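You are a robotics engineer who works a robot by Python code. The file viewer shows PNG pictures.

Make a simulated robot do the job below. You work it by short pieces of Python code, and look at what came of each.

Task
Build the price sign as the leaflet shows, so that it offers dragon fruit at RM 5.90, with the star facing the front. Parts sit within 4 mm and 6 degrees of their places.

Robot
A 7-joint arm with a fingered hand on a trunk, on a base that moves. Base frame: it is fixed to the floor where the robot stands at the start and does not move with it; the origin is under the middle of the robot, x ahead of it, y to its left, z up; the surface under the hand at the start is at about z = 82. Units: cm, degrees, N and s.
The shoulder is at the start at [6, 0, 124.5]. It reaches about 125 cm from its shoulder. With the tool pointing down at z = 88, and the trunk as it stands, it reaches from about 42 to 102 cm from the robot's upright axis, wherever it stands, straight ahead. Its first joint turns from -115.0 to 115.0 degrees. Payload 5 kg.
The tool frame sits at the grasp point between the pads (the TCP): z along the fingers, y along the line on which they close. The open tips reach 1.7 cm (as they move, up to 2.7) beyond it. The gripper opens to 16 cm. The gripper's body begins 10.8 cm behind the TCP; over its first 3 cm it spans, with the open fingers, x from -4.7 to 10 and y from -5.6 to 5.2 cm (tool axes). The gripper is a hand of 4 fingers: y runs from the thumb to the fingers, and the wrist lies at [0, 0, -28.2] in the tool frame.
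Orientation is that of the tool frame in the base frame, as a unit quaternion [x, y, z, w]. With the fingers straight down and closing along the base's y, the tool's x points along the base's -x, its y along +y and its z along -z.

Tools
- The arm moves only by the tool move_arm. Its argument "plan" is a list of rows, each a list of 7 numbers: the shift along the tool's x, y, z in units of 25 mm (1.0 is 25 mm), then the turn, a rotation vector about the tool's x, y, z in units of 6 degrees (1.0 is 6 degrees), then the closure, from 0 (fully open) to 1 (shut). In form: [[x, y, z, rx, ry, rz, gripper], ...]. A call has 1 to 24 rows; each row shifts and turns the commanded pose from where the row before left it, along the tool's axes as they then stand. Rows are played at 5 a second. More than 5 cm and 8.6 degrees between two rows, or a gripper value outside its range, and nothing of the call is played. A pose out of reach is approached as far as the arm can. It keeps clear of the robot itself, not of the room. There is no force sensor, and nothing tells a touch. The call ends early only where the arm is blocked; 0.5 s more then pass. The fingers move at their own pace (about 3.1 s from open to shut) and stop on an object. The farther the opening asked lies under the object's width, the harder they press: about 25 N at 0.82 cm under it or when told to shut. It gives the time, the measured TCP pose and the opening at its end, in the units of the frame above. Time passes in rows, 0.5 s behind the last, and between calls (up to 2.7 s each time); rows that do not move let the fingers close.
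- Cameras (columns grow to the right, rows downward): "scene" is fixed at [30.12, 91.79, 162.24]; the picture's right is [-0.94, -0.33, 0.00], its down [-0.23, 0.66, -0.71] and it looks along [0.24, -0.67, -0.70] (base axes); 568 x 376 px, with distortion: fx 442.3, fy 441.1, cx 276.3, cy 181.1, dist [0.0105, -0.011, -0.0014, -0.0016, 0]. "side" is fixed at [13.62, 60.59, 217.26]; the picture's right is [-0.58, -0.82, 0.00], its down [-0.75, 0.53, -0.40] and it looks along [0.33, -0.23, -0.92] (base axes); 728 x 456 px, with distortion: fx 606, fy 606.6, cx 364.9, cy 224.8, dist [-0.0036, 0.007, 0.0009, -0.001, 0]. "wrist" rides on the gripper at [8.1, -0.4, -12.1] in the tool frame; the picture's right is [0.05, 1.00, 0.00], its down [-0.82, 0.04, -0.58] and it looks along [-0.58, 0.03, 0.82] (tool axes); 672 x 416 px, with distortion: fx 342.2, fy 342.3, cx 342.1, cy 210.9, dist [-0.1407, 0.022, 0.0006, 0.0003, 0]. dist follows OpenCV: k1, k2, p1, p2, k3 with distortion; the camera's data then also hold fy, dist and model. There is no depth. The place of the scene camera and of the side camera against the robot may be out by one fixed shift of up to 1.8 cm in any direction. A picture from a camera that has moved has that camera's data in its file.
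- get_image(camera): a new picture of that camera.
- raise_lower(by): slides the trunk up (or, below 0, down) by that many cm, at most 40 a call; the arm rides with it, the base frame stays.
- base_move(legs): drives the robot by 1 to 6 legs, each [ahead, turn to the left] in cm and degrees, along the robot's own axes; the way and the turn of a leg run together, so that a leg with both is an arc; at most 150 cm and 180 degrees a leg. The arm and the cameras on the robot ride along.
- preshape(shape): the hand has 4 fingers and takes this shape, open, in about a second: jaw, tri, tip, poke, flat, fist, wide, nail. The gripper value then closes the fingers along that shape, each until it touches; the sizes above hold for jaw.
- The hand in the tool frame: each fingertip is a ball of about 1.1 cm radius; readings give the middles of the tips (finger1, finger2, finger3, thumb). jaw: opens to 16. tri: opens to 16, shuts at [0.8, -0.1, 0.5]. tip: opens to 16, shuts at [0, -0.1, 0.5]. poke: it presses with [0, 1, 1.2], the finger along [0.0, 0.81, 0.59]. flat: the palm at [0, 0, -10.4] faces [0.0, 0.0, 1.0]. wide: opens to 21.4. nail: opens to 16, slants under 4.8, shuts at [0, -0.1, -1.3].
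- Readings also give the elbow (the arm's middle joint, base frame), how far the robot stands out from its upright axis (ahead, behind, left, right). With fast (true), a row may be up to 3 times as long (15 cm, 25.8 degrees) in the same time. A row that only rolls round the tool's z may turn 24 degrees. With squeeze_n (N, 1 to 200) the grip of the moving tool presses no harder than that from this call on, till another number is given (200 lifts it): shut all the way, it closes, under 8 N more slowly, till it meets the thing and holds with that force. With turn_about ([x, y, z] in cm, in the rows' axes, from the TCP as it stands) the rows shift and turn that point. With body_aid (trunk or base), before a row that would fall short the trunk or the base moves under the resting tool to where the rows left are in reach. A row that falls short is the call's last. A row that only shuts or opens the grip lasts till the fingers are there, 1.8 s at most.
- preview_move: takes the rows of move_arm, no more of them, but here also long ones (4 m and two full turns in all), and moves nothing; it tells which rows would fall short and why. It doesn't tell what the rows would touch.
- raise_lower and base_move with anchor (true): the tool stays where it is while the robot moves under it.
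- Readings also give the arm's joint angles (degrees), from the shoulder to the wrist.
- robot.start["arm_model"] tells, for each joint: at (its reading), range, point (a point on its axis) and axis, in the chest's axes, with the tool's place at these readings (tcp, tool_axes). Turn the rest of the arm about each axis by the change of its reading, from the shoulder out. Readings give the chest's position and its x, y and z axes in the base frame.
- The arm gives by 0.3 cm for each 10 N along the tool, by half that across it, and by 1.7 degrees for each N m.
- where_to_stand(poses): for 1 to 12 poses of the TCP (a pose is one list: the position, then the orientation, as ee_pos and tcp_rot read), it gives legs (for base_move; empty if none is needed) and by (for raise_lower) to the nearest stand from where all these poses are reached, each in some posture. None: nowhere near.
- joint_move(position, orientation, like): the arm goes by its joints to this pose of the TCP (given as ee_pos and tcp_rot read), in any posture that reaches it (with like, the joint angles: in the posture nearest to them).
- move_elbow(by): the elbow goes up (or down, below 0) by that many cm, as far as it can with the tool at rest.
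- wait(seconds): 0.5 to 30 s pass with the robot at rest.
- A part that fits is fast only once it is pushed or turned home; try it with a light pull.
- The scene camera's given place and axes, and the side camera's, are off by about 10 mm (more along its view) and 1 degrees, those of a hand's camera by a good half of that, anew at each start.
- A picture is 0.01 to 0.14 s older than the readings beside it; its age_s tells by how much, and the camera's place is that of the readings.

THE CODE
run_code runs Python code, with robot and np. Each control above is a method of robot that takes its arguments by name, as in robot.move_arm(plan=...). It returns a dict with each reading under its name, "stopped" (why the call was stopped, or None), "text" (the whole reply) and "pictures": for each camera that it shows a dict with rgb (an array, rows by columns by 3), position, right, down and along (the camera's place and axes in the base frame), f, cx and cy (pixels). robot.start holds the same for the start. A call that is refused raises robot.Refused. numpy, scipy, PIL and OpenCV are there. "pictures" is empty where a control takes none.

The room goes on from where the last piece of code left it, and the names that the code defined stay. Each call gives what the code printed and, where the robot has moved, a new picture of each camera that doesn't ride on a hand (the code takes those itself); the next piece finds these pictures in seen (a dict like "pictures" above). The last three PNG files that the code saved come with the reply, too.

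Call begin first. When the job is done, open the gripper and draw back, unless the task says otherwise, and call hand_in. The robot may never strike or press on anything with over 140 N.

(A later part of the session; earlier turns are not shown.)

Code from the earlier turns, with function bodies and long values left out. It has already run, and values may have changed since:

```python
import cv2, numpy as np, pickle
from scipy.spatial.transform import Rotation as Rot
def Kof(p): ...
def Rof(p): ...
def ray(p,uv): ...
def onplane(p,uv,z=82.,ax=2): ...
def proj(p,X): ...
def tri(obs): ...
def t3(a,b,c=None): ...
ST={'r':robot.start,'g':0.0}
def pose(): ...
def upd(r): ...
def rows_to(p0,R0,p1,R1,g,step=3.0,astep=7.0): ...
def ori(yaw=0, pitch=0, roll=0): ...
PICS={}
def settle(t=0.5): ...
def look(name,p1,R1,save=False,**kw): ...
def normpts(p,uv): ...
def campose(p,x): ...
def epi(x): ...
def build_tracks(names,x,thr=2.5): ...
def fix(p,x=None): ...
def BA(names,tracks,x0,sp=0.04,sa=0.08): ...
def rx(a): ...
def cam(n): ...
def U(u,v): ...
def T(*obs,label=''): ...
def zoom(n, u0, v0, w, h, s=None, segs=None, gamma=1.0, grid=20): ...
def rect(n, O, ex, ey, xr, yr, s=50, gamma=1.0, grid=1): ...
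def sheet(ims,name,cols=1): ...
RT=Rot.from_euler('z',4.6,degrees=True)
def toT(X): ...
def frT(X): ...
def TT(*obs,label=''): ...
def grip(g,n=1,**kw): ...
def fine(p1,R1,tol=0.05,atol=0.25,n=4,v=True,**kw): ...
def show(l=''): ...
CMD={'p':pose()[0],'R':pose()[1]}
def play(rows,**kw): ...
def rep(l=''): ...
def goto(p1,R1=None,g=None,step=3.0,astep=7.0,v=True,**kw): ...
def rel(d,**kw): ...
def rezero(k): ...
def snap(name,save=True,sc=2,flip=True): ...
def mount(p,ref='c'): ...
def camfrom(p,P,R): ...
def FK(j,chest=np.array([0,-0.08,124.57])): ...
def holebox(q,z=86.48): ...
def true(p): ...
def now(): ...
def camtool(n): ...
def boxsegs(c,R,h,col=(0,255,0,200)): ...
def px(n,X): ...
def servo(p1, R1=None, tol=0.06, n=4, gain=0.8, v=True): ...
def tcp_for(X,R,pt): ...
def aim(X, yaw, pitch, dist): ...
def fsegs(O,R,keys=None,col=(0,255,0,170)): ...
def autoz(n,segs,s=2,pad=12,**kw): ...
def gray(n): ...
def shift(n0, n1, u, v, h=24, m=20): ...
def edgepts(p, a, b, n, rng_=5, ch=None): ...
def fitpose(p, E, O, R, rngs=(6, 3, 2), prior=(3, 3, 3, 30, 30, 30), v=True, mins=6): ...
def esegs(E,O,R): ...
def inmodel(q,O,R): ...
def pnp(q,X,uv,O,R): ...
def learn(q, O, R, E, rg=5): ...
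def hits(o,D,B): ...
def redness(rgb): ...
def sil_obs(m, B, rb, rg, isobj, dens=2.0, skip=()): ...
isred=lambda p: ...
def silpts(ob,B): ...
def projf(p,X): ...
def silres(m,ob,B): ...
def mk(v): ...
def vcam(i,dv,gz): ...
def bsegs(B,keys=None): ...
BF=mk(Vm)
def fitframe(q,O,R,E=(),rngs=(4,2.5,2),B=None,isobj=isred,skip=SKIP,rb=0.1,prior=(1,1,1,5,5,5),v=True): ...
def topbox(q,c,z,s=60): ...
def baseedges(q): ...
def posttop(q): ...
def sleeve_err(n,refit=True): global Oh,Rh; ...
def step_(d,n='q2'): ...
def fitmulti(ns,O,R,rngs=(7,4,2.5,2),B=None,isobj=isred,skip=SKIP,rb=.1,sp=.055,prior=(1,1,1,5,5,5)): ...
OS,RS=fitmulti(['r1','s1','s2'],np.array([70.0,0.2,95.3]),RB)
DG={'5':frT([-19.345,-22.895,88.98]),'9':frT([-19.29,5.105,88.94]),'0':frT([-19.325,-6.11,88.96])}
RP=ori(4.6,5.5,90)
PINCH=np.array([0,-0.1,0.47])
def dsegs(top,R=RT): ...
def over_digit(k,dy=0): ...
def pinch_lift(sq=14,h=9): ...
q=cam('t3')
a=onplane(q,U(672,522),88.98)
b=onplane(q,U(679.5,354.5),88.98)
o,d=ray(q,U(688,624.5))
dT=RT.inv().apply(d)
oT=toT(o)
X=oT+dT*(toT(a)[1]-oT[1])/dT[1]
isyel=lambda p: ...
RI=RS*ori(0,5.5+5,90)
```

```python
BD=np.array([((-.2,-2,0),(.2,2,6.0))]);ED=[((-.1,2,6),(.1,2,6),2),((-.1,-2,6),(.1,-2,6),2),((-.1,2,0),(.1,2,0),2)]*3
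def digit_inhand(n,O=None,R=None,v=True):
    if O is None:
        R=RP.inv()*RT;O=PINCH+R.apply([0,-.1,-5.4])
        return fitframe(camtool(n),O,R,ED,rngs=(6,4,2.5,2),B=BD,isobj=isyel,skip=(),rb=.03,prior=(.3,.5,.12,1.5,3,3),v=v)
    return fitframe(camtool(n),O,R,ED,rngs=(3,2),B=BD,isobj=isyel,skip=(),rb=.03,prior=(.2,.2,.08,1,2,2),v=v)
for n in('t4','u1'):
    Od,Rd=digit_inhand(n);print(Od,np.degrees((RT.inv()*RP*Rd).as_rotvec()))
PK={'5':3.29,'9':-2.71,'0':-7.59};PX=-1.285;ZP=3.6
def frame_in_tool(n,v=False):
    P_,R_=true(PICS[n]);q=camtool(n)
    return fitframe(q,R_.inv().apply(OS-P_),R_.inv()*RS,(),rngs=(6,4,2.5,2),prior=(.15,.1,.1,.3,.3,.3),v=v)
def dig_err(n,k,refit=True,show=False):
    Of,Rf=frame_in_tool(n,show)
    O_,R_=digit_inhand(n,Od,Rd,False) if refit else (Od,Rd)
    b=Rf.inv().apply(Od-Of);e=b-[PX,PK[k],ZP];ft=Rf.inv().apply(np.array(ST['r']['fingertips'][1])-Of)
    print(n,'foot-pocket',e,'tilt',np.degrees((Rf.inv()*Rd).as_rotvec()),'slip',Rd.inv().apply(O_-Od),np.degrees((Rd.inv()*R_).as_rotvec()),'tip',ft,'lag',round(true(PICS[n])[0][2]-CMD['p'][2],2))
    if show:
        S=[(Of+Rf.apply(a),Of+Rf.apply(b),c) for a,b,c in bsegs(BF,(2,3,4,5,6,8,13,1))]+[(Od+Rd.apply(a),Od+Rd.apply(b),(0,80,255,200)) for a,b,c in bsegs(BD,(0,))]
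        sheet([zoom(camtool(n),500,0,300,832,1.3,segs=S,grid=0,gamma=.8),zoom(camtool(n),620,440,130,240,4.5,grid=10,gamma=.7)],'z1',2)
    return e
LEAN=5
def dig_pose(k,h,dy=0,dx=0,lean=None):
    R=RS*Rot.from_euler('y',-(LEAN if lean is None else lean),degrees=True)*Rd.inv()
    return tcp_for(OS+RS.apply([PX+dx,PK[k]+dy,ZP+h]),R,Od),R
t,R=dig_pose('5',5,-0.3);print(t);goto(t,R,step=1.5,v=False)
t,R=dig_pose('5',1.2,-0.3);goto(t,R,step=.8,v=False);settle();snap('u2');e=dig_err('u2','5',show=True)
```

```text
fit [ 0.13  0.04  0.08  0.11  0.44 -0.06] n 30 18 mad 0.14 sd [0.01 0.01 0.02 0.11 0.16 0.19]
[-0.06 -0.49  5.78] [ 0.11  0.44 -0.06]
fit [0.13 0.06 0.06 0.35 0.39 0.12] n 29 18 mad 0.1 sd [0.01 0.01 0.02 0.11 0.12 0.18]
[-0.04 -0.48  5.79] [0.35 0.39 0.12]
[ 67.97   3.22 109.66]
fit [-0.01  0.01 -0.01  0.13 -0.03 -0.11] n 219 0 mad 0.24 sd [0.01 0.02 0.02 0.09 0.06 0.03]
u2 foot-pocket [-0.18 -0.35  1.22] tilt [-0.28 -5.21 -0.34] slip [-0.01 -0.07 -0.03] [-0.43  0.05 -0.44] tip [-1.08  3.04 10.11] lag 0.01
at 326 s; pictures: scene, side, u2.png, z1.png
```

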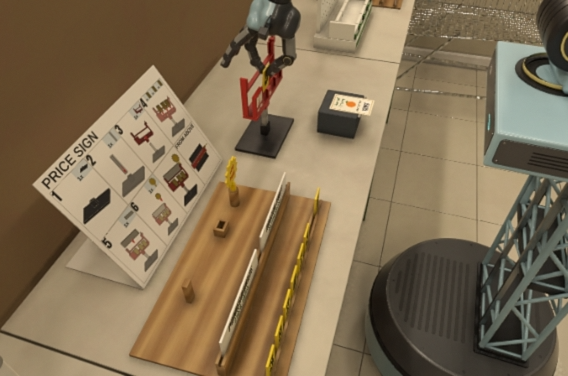

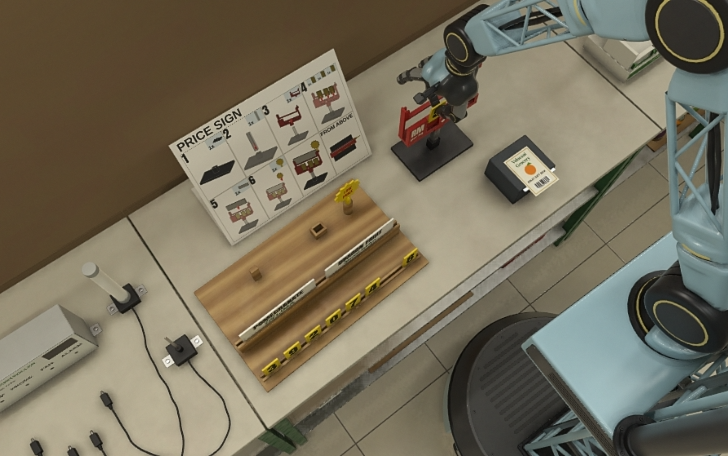

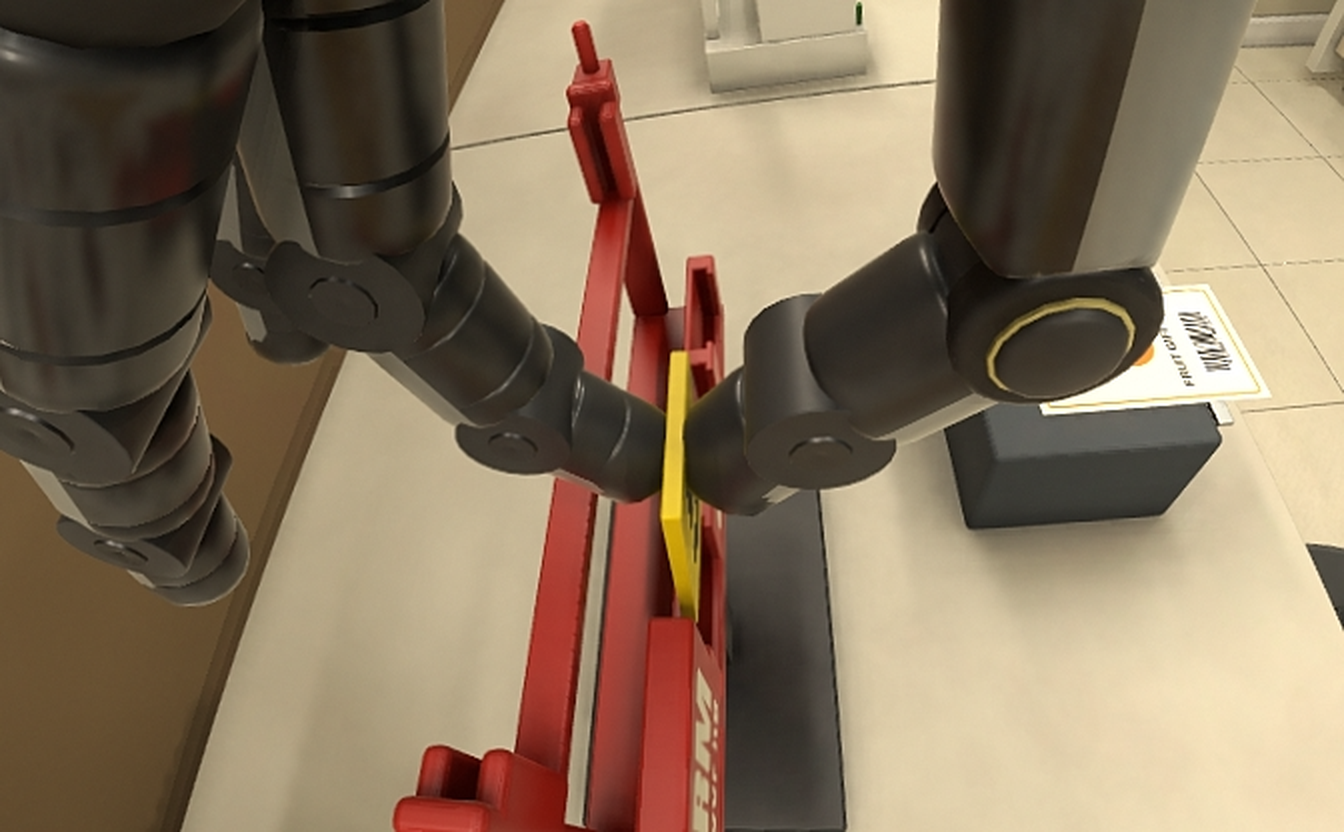

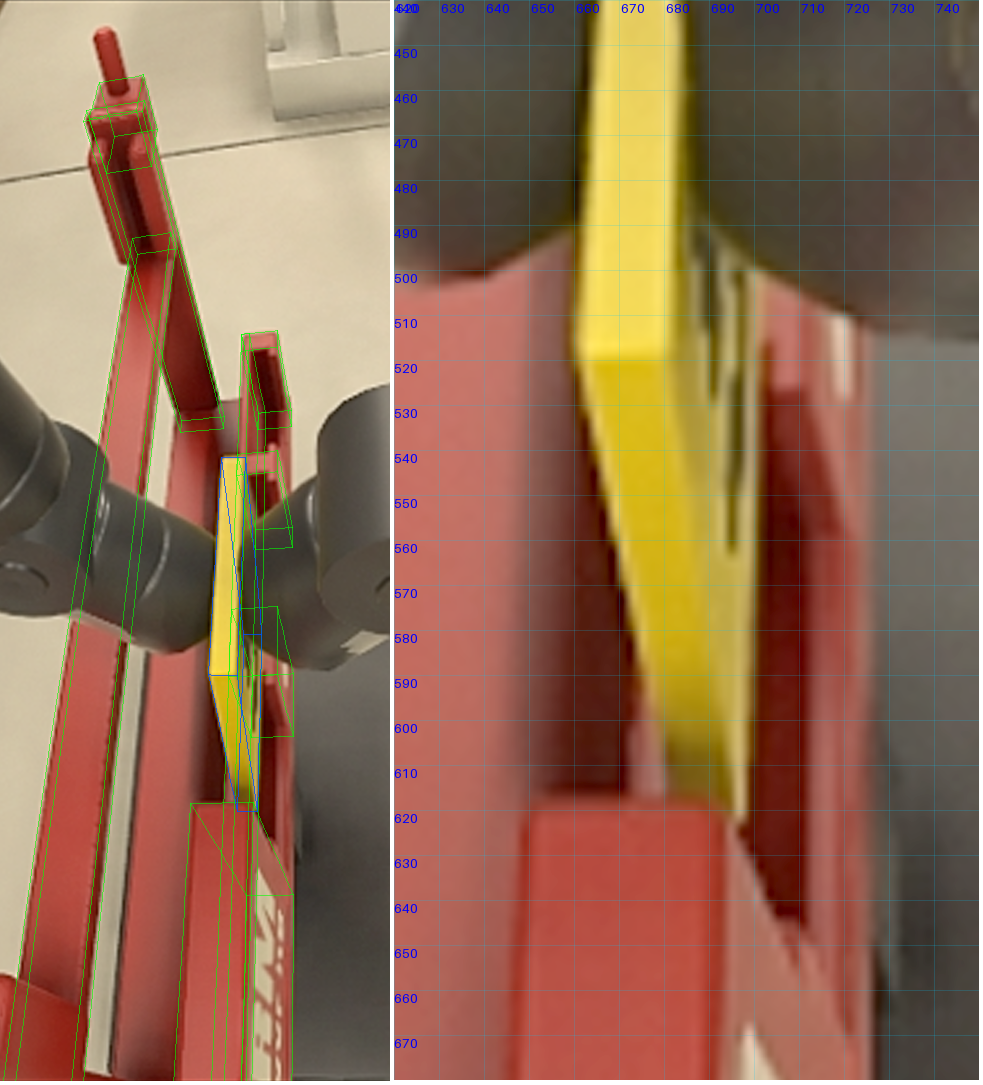

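```python
def align(k,h,errf,tol=(0.05,0.05),n=8,off=(0,0),nm='u3'):
    H=[];snap(nm,False);e=errf(nm,k)
    for i in range(n):
        ee=e-np.array([*off,h]);H.append(CMD['p']-RS.apply(ee))
        if abs(ee[0])<tol[0] and abs(ee[1])<tol[1] and abs(ee[2])<0.12:return True
        w=0.7**np.arange(len(H))[::-1];c=(np.array(H)*w[:,None]).sum(0)/w.sum()
        d=c-CMD['p']
        if i>0:d=0.7*d
        rel(d,step=.25,v=False);snap(nm,False);e=errf(nm,k)
    return False
rel(RS.apply([0.15,0.25,-0.7]),step=.3,v=False)
print(align('5',0.22,dig_err))
for dz in(-0.35,-0.25):
    rel([0,0,dz],step=.2,v=False);snap('u4',False);e=dig_err('u4','5',show=dz>-0.3)
```

```text
u3 foot-pocket [-0.06 -0.11  0.46] tilt [-0.31 -5.21 -0.35] slip [-0.01  0.01  0.03] [ 0.    0.07 -0.07] tip [-0.97  3.28  9.34] lag -0.1
u3 foot-pocket [0.08 0.02 0.2 ] tilt [-0.25 -5.22 -0.34] slip [-0.    0.01  0.03] [ 0.01  0.01 -0.03] tip [-0.82  3.41  9.09] lag -0.08
u3 foot-pocket [0.09 0.04 0.24] tilt [-0.2  -5.25 -0.33] slip [ 0.02 -0.03  0.02] [-0.3  -0.06 -0.08] tip [-0.82  3.42  9.13] lag -0.08
u3 foot-pocket [0.09 0.04 0.24] tilt [-0.23 -5.26 -0.34] slip [-0.02  0.02  0.04] [ 0.14  0.43 -0.07] tip [-0.82  3.43  9.12] lag -0.06
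u3 foot-pocket [0.   0.01 0.1 ] tilt [-0.27 -5.24 -0.37] slip [-0.02  0.01  0.04] [-0.09  0.43 -0.13] tip [-0.9   3.4   8.99] lag -0.24
True
u4 foot-pocket [-0.05  0.   -0.13] tilt [-0.24 -5.09 -0.36] slip [-0.03  0.    0.03] [-0.09  0.53 -0.16] tip [-0.94  3.39  8.76] lag -0.08
fit [-0.04  0.09 -0.08  0.1  -0.2   0.17] n 242 0 mad 0.24 sd [0.   0.01 0.02 0.06 0.05 0.02]
u4 foot-pocket [ 0.    0.02 -0.32] tilt [-0.23 -5.07 -0.51] slip [-0.05  0.19  0.16] [0.92 0.58 0.13] tip [-0.89  3.41  8.57] lag -0.06
at 330 s; pictures: scene, side, z1.png
```

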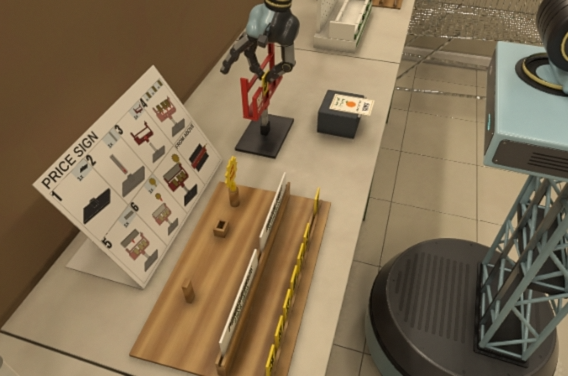

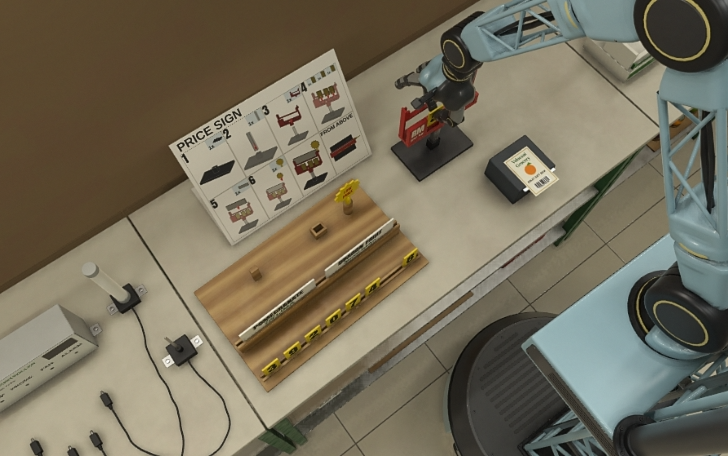

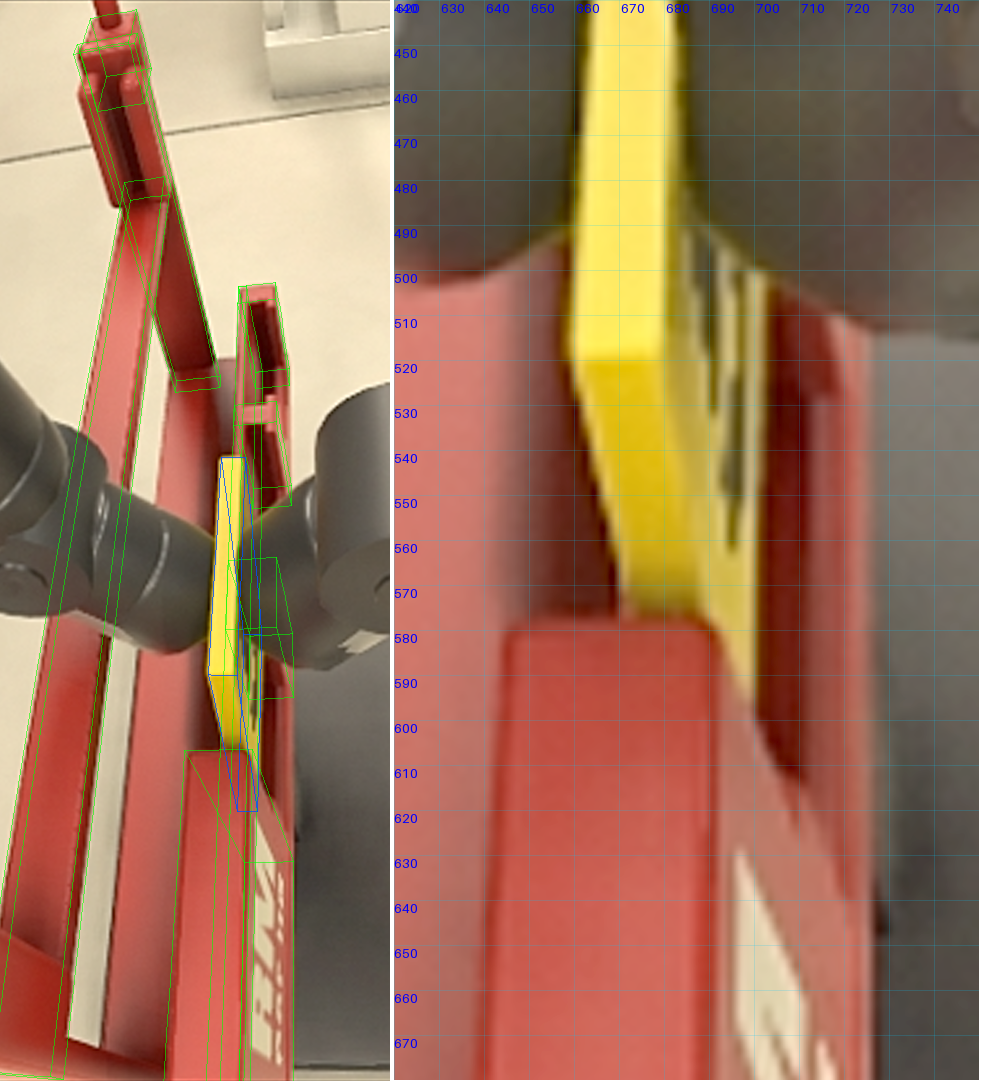

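```python
def turn_about(X,rv,d=(0,0,0),**kw):
    Q=Rot.from_rotvec(np.radians(rv));return goto(np.array(X)+Q.apply(CMD['p']-np.array(X))+np.array(d),Q*CMD['R'],v=False,**kw)
def topv(n): return [np.round(np.median([s_ for t,uv,nn,g,s_ in edgepts(camtool(n),Od+Rd.apply(e[0]),Od+Rd.apply(e[1]),3,4)]),2) for e in ED[:2]]
print(topv('u1'),topv('u4'))
piv=OS+RS.apply([PX,PK['5'],ZP-0.2])
turn_about(piv,RS.apply([0,-2,0]),(0.02,0,-0.3),step=.15);snap('u5',False);dig_err('u5','5');print(topv('u5'))
rel([0.02,0,-0.3],step=.15,v=False);snap('u6');dig_err('u6','5',show=True);print(topv('u6'))
```

```text
[np.float64(-0.12), np.float64(0.0)] [np.float64(0.0), np.float64(0.38)]
u5 foot-pocket [ 0.05  0.04 -0.57] tilt [-0.04 -7.1  -0.51] slip [-0.04  0.21  0.17] [1.07 0.46 0.24] tip [-1.02  3.41  8.33] lag 0.12
[np.float64(0.25), np.float64(0.25)]
fit [-0.09  0.01 -0.07 -0.34 -0.31  0.16] n 226 0 mad 0.17 sd [0.   0.01 0.01 0.05 0.04 0.03]
u6 foot-pocket [ 0.05  0.03 -0.95] tilt [ 0.27 -6.64 -0.41] slip [-0.03  0.18  0.13] [0.97 0.4  0.25] tip [-0.99  3.37  7.95] lag -0.11
[np.float64(0.25), np.float64(0.25)]
at 332 s; pictures: scene, side, u6.png, z1.png
```

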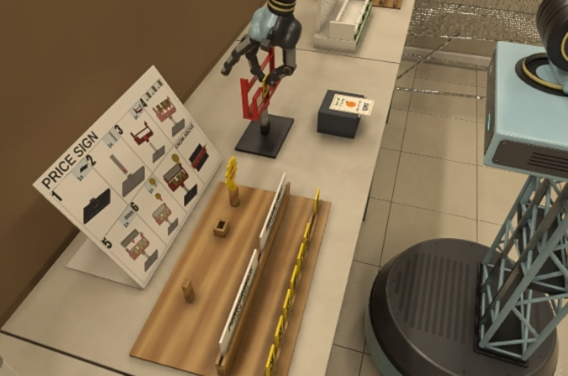

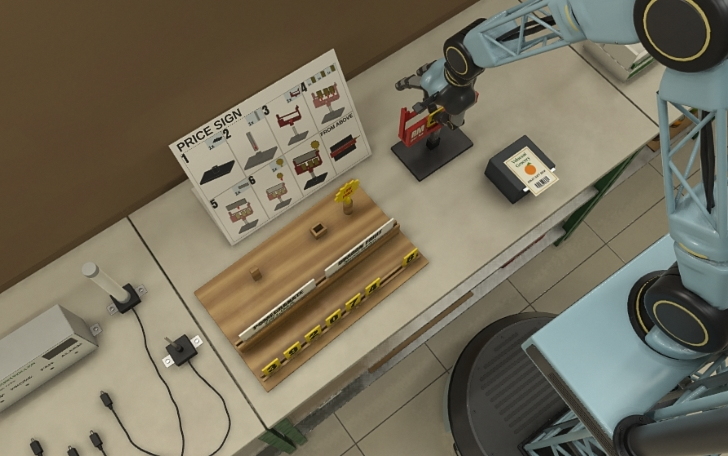

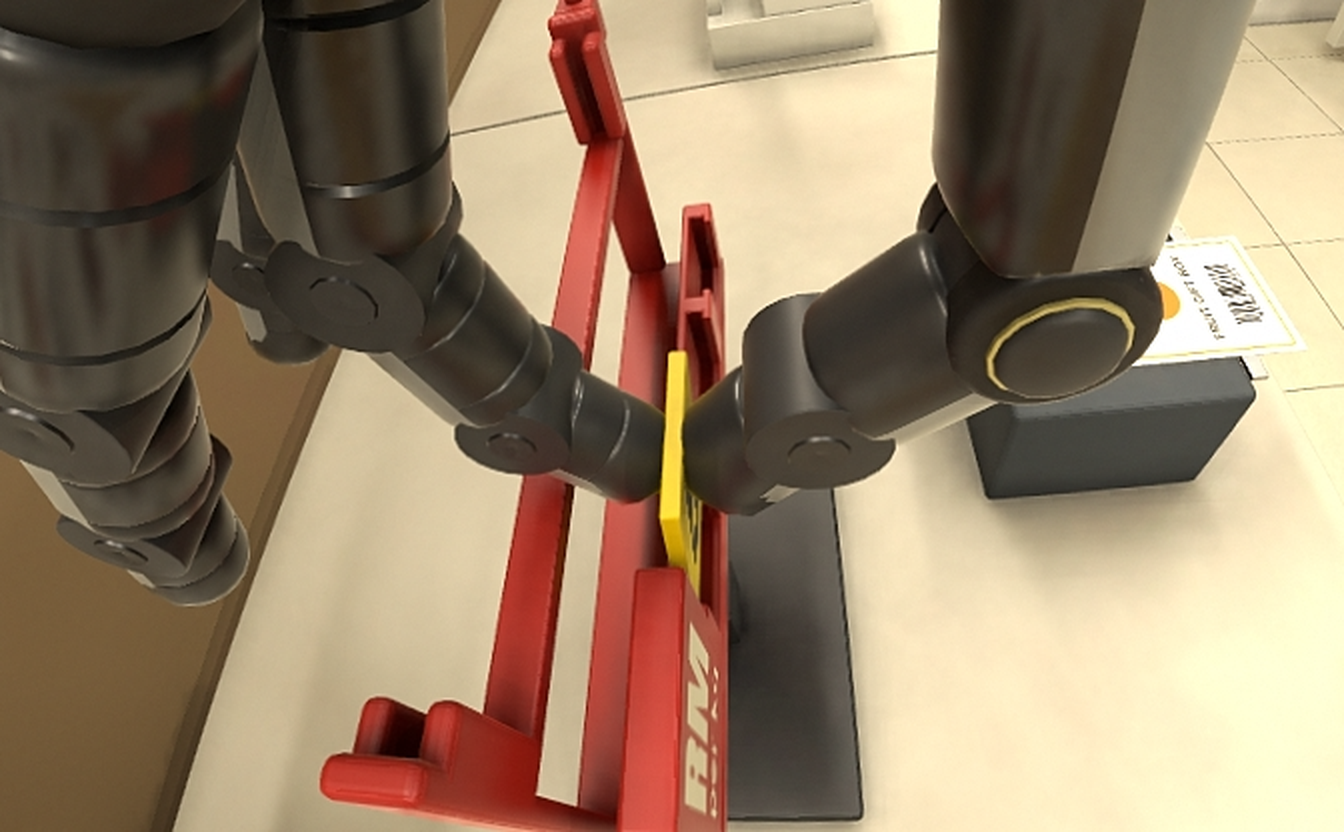

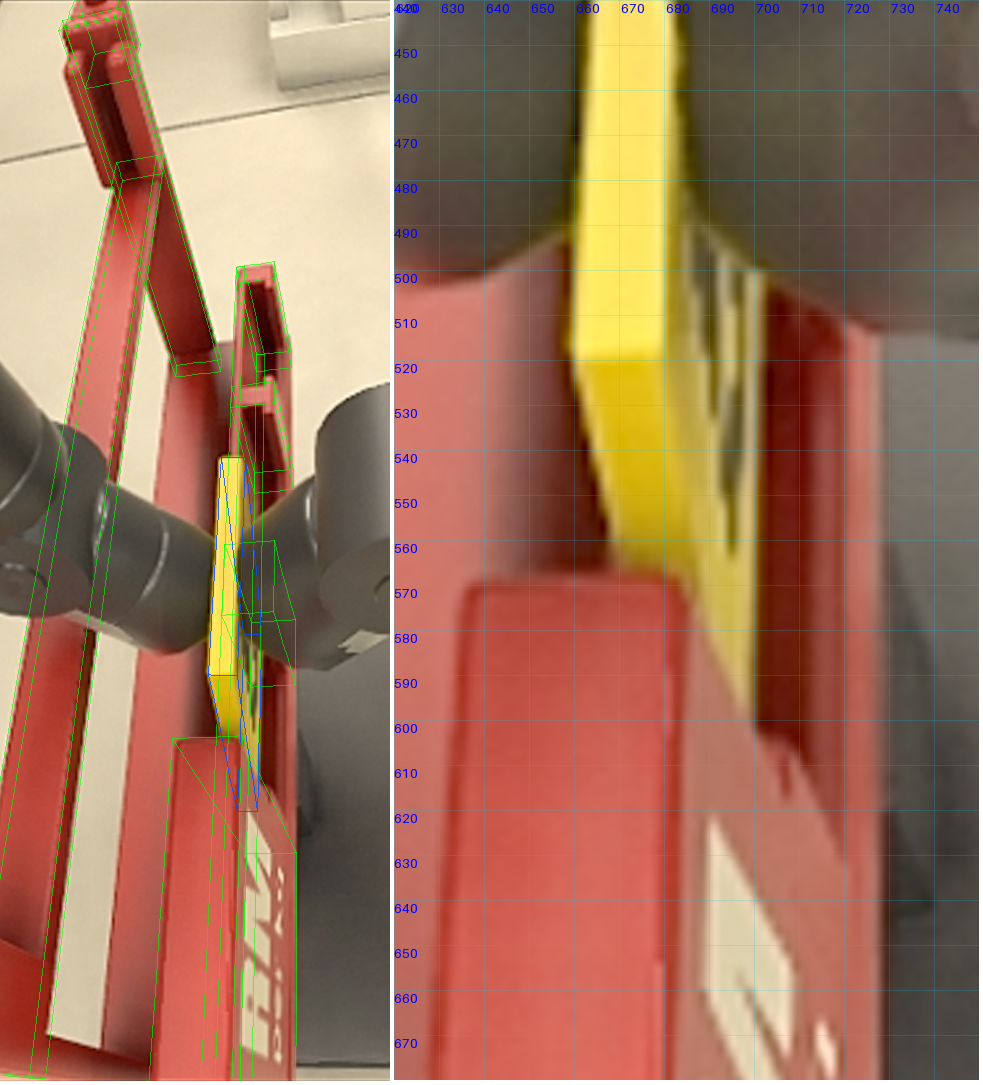

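```python
r=grip(0.95,3);print(r['fingertips'],r['grip_width']);settle();snap('u7')
print(np.round(Rot.from_quat(r['tcp_rot']).as_rotvec(),3));Of,Rf=frame_in_tool('u7',True)
```

```text
[[3.03, 12.25, -1.19], [0.02, 1.44, 0.59], [-2.96, 12.12, -1.02], [0.0, -1.63, 0.42]] 0.9
[2.08 2.12 0.22]
fit [-0.07  0.12 -0.07 -1.03 -0.25  0.43] n 214 0 mad 0.16 sd [0.   0.01 0.01 0.06 0.04 0.03]
at 334 s; pictures: scene, side, u7.png
```

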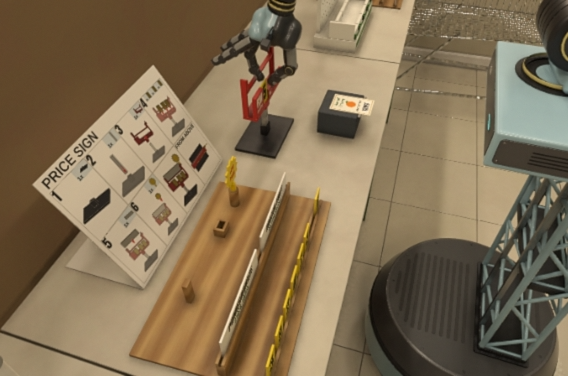

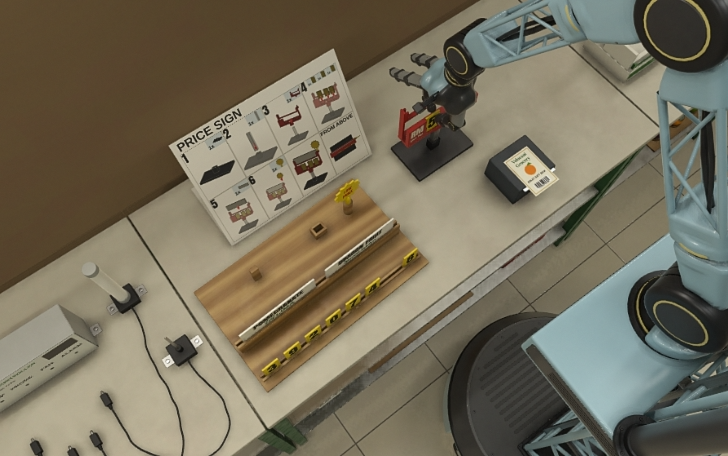

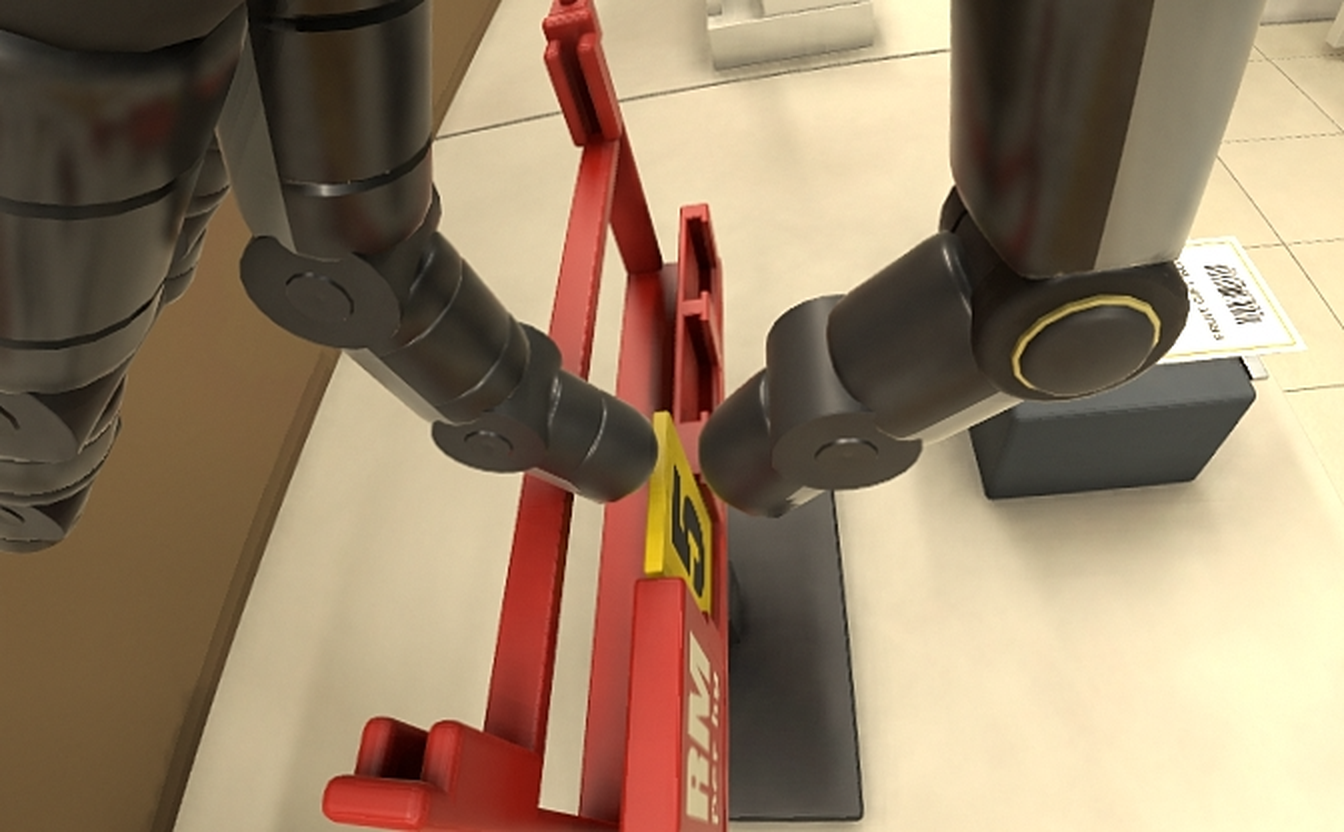

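```python
rel([-0.3,0,1.5],step=.6,v=False);goto(CMD['p']+[-1,0,7],g=0.86,step=2,v=False);settle();snap('v0',False)
OS,RS=fitmulti(['u7','v0'],OS,RS)
goto([56,20,112],RP,v=False)
t=over_digit('9')
```

```text
pose [69.85  0.22 95.25] rot vs base [-1.38 -0.04  0.05] n [214, 227] mad 0.17
aim [45.42 57.55 88.8 ] true [45.44 57.85 89.01] [45.47 57.64 88.95] [[2.99, 12.23, -1.27], [0.03, 2.11, 0.59], [-3.04, 12.49, -1.51], [-0.01, -2.43, 0.39]]
at 346 s; pictures: scene, side, t2.png, z1.png
```

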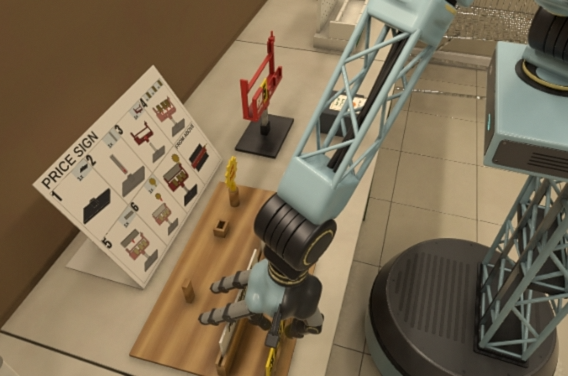

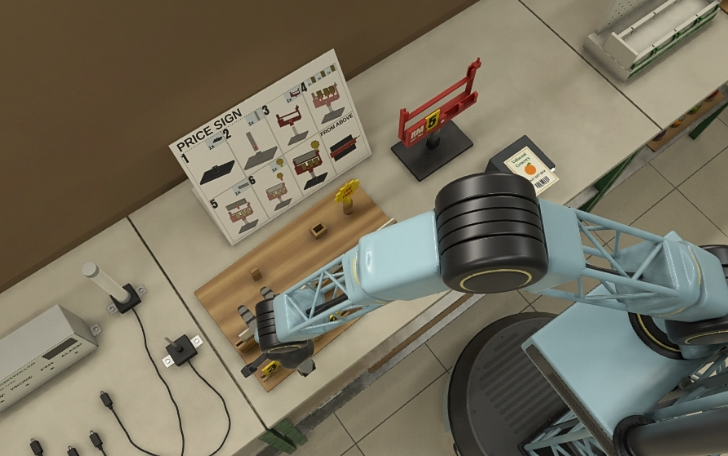

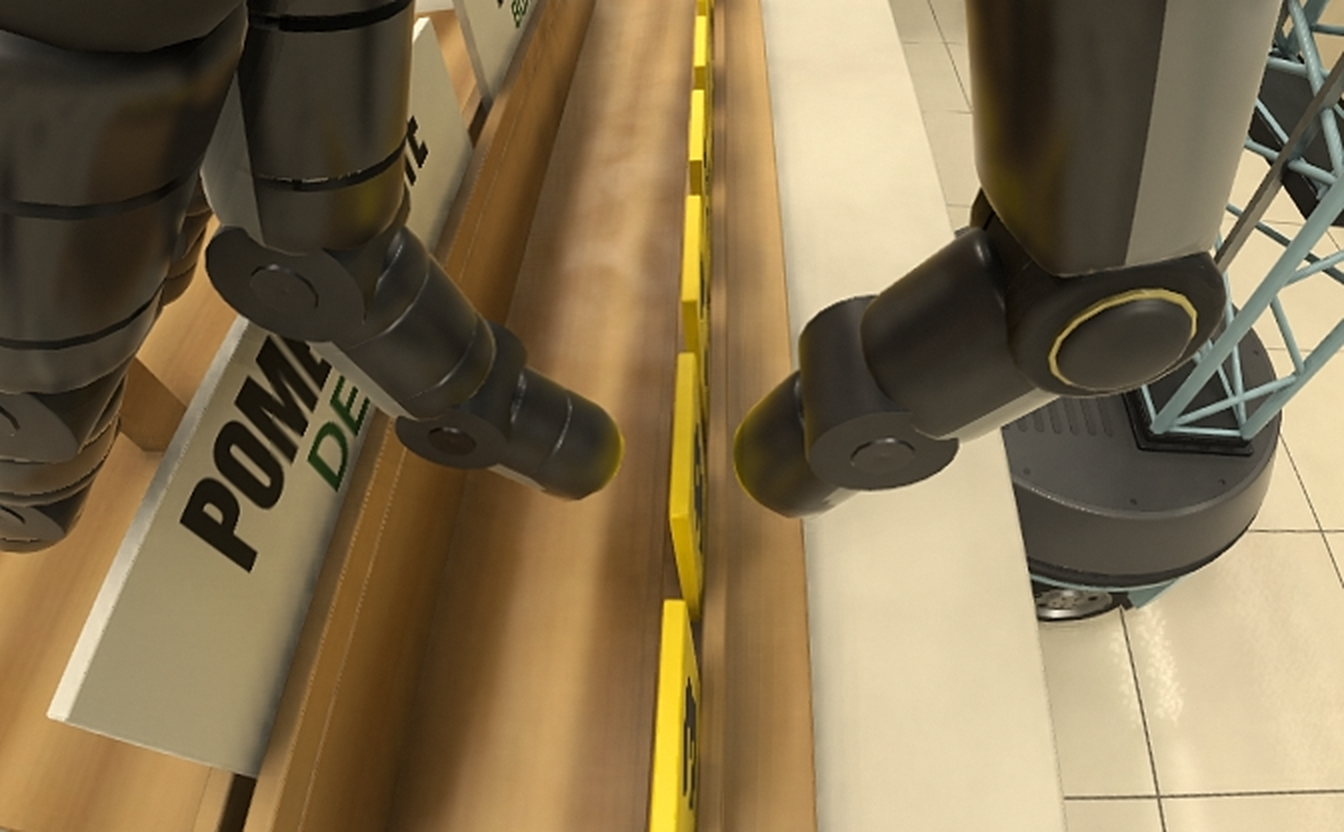

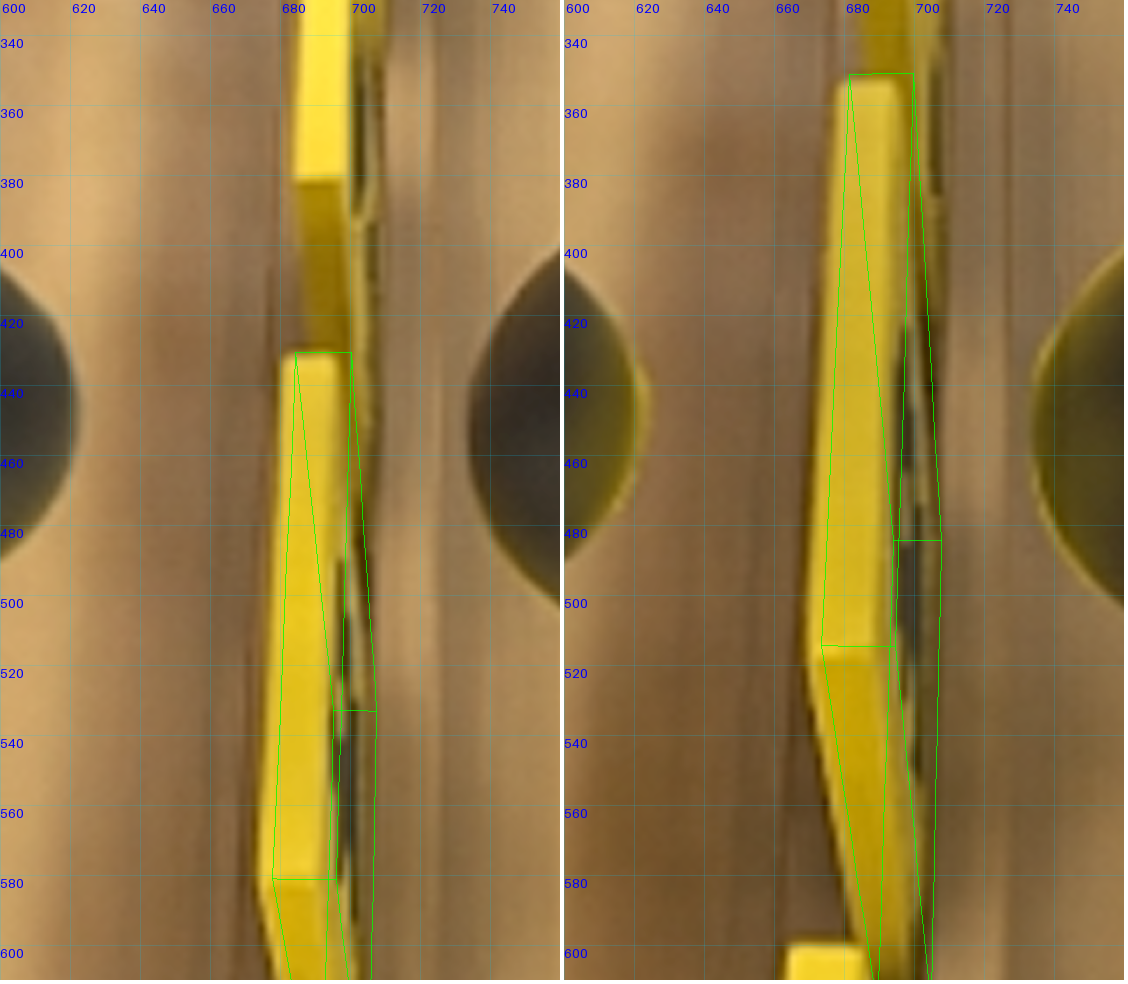

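```python
rel([-0.07,-0.12,-0.15],v=False)
pinch_lift();snap('t4',False)
sheet([zoom(n,600,330,160,320,2.5,gamma=.9) for n in('t3','t4')],'z0',2)
def carry(k,dy=0):
    global Od,Rd
    goto([CMD['p'][0],CMD['p'][1],103],v=False)
    RI=RS*ori(0,5.5+5,90)
    goto([55,18,110],RI,v=False);goto([62,PK[k]+dy,112],RI,v=False);settle();snap('u1',False)
    Od,Rd=digit_inhand('u1');print(Od,np.degrees((RT.inv()*RP*Rd).as_rotvec()))
    t,R=dig_pose(k,5);goto(t,R,step=1.5,v=False)
    t,R=dig_pose(k,1.2);goto(t,R,step=.8,v=False);settle();snap('u2');return dig_err('u2',k,show=True)
assert ST['r']['fingertips'][1][1]>0.82
e=carry('9')
```

```text
[[3.0, 9.39, 0.47], [0.0, 0.77, 0.41], [-3.06, 9.6, 0.44], [0.03, -1.25, 0.32]] 0.49
[[3.0, 9.39, 0.47], [0.0, 0.77, 0.41], [-3.01, 9.38, 0.51], [0.03, -1.25, 0.32]]
Traceback (most recent call last):
  File "code54", line 13, in <module>
    assert ST['r']['fingertips'][1][1]>0.82
           ^^^^^^^^^^^^^^^^^^^^^^^^^^^^^^^^
AssertionError
at 351 s; pictures: scene, side, z0.png
```

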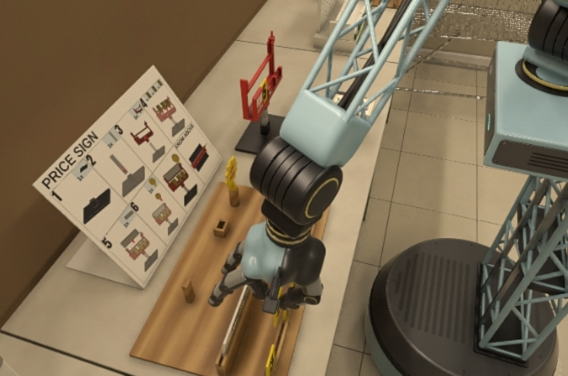

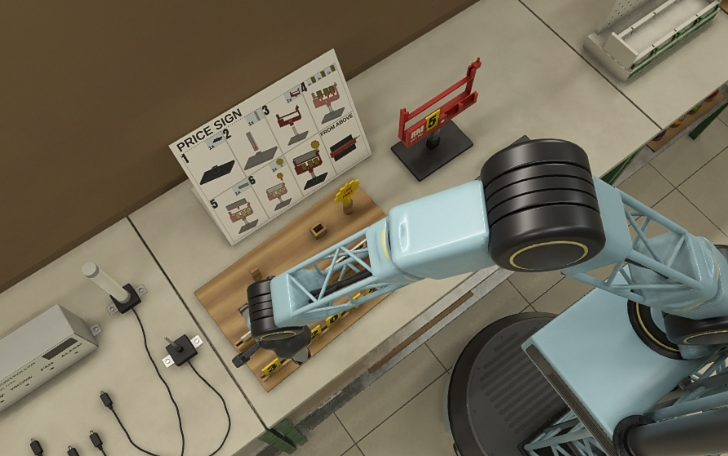

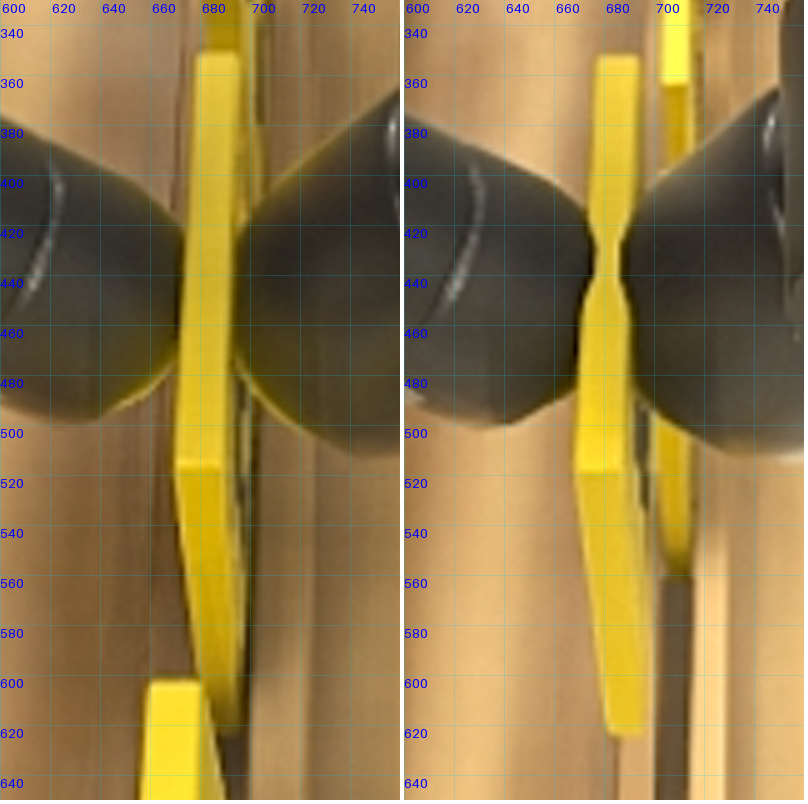

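```python
O1,R1=digit_inhand('t4');settle(3);snap('t5',False);O2_,R2_=digit_inhand('t5');print(O1,O2_,shift('t4','t5',682,355,12)[0],shift('t4','t5',678,518,12)[0])
if np.abs(shift('t4','t5',678,518,12)[0]).max()<1.1:
    e=carry('9');print(shift('t4','u2',678,518,12)[0])
```

```text
fit [ 0.16  0.05  0.02  0.65 -1.18 -0.2 ] n 35 18 mad 0.12 sd [0.01 0.01 0.02 0.11 0.16 0.19]
fit [ 0.16  0.05  0.02  0.66 -1.14 -0.24] n 34 18 mad 0.14 sd [0.01 0.01 0.02 0.11 0.16 0.2 ]
[-0.05 -0.46  5.84] [-0.05 -0.46  5.84] [-0. -0.] [-0. -0.]
fit [ 0.15  0.1   0.01  1.13 -1.1  -0.15] n 34 18 mad 0.12 sd [0.01 0.01 0.02 0.1  0.12 0.16]
[-0.   -0.46  5.85] [ 1.13 -1.1  -0.15]
fit [0.14 0.04 0.03 0.29 0.18 0.02] n 138 0 mad 0.2 sd [0.01 0.04 0.03 0.16 0.07 0.07]
u2 foot-pocket [-0.19  0.17  1.32] tilt [-0.27 -5.42 -0.04] slip [ 0.01 -0.05 -0.03] [-0.31  0.06  0.2 ] tip [-1.19 -2.41 10.49] lag 0.13
[-0.  -0.5]
at 364 s; pictures: scene, side, u2.png, z1.png
```

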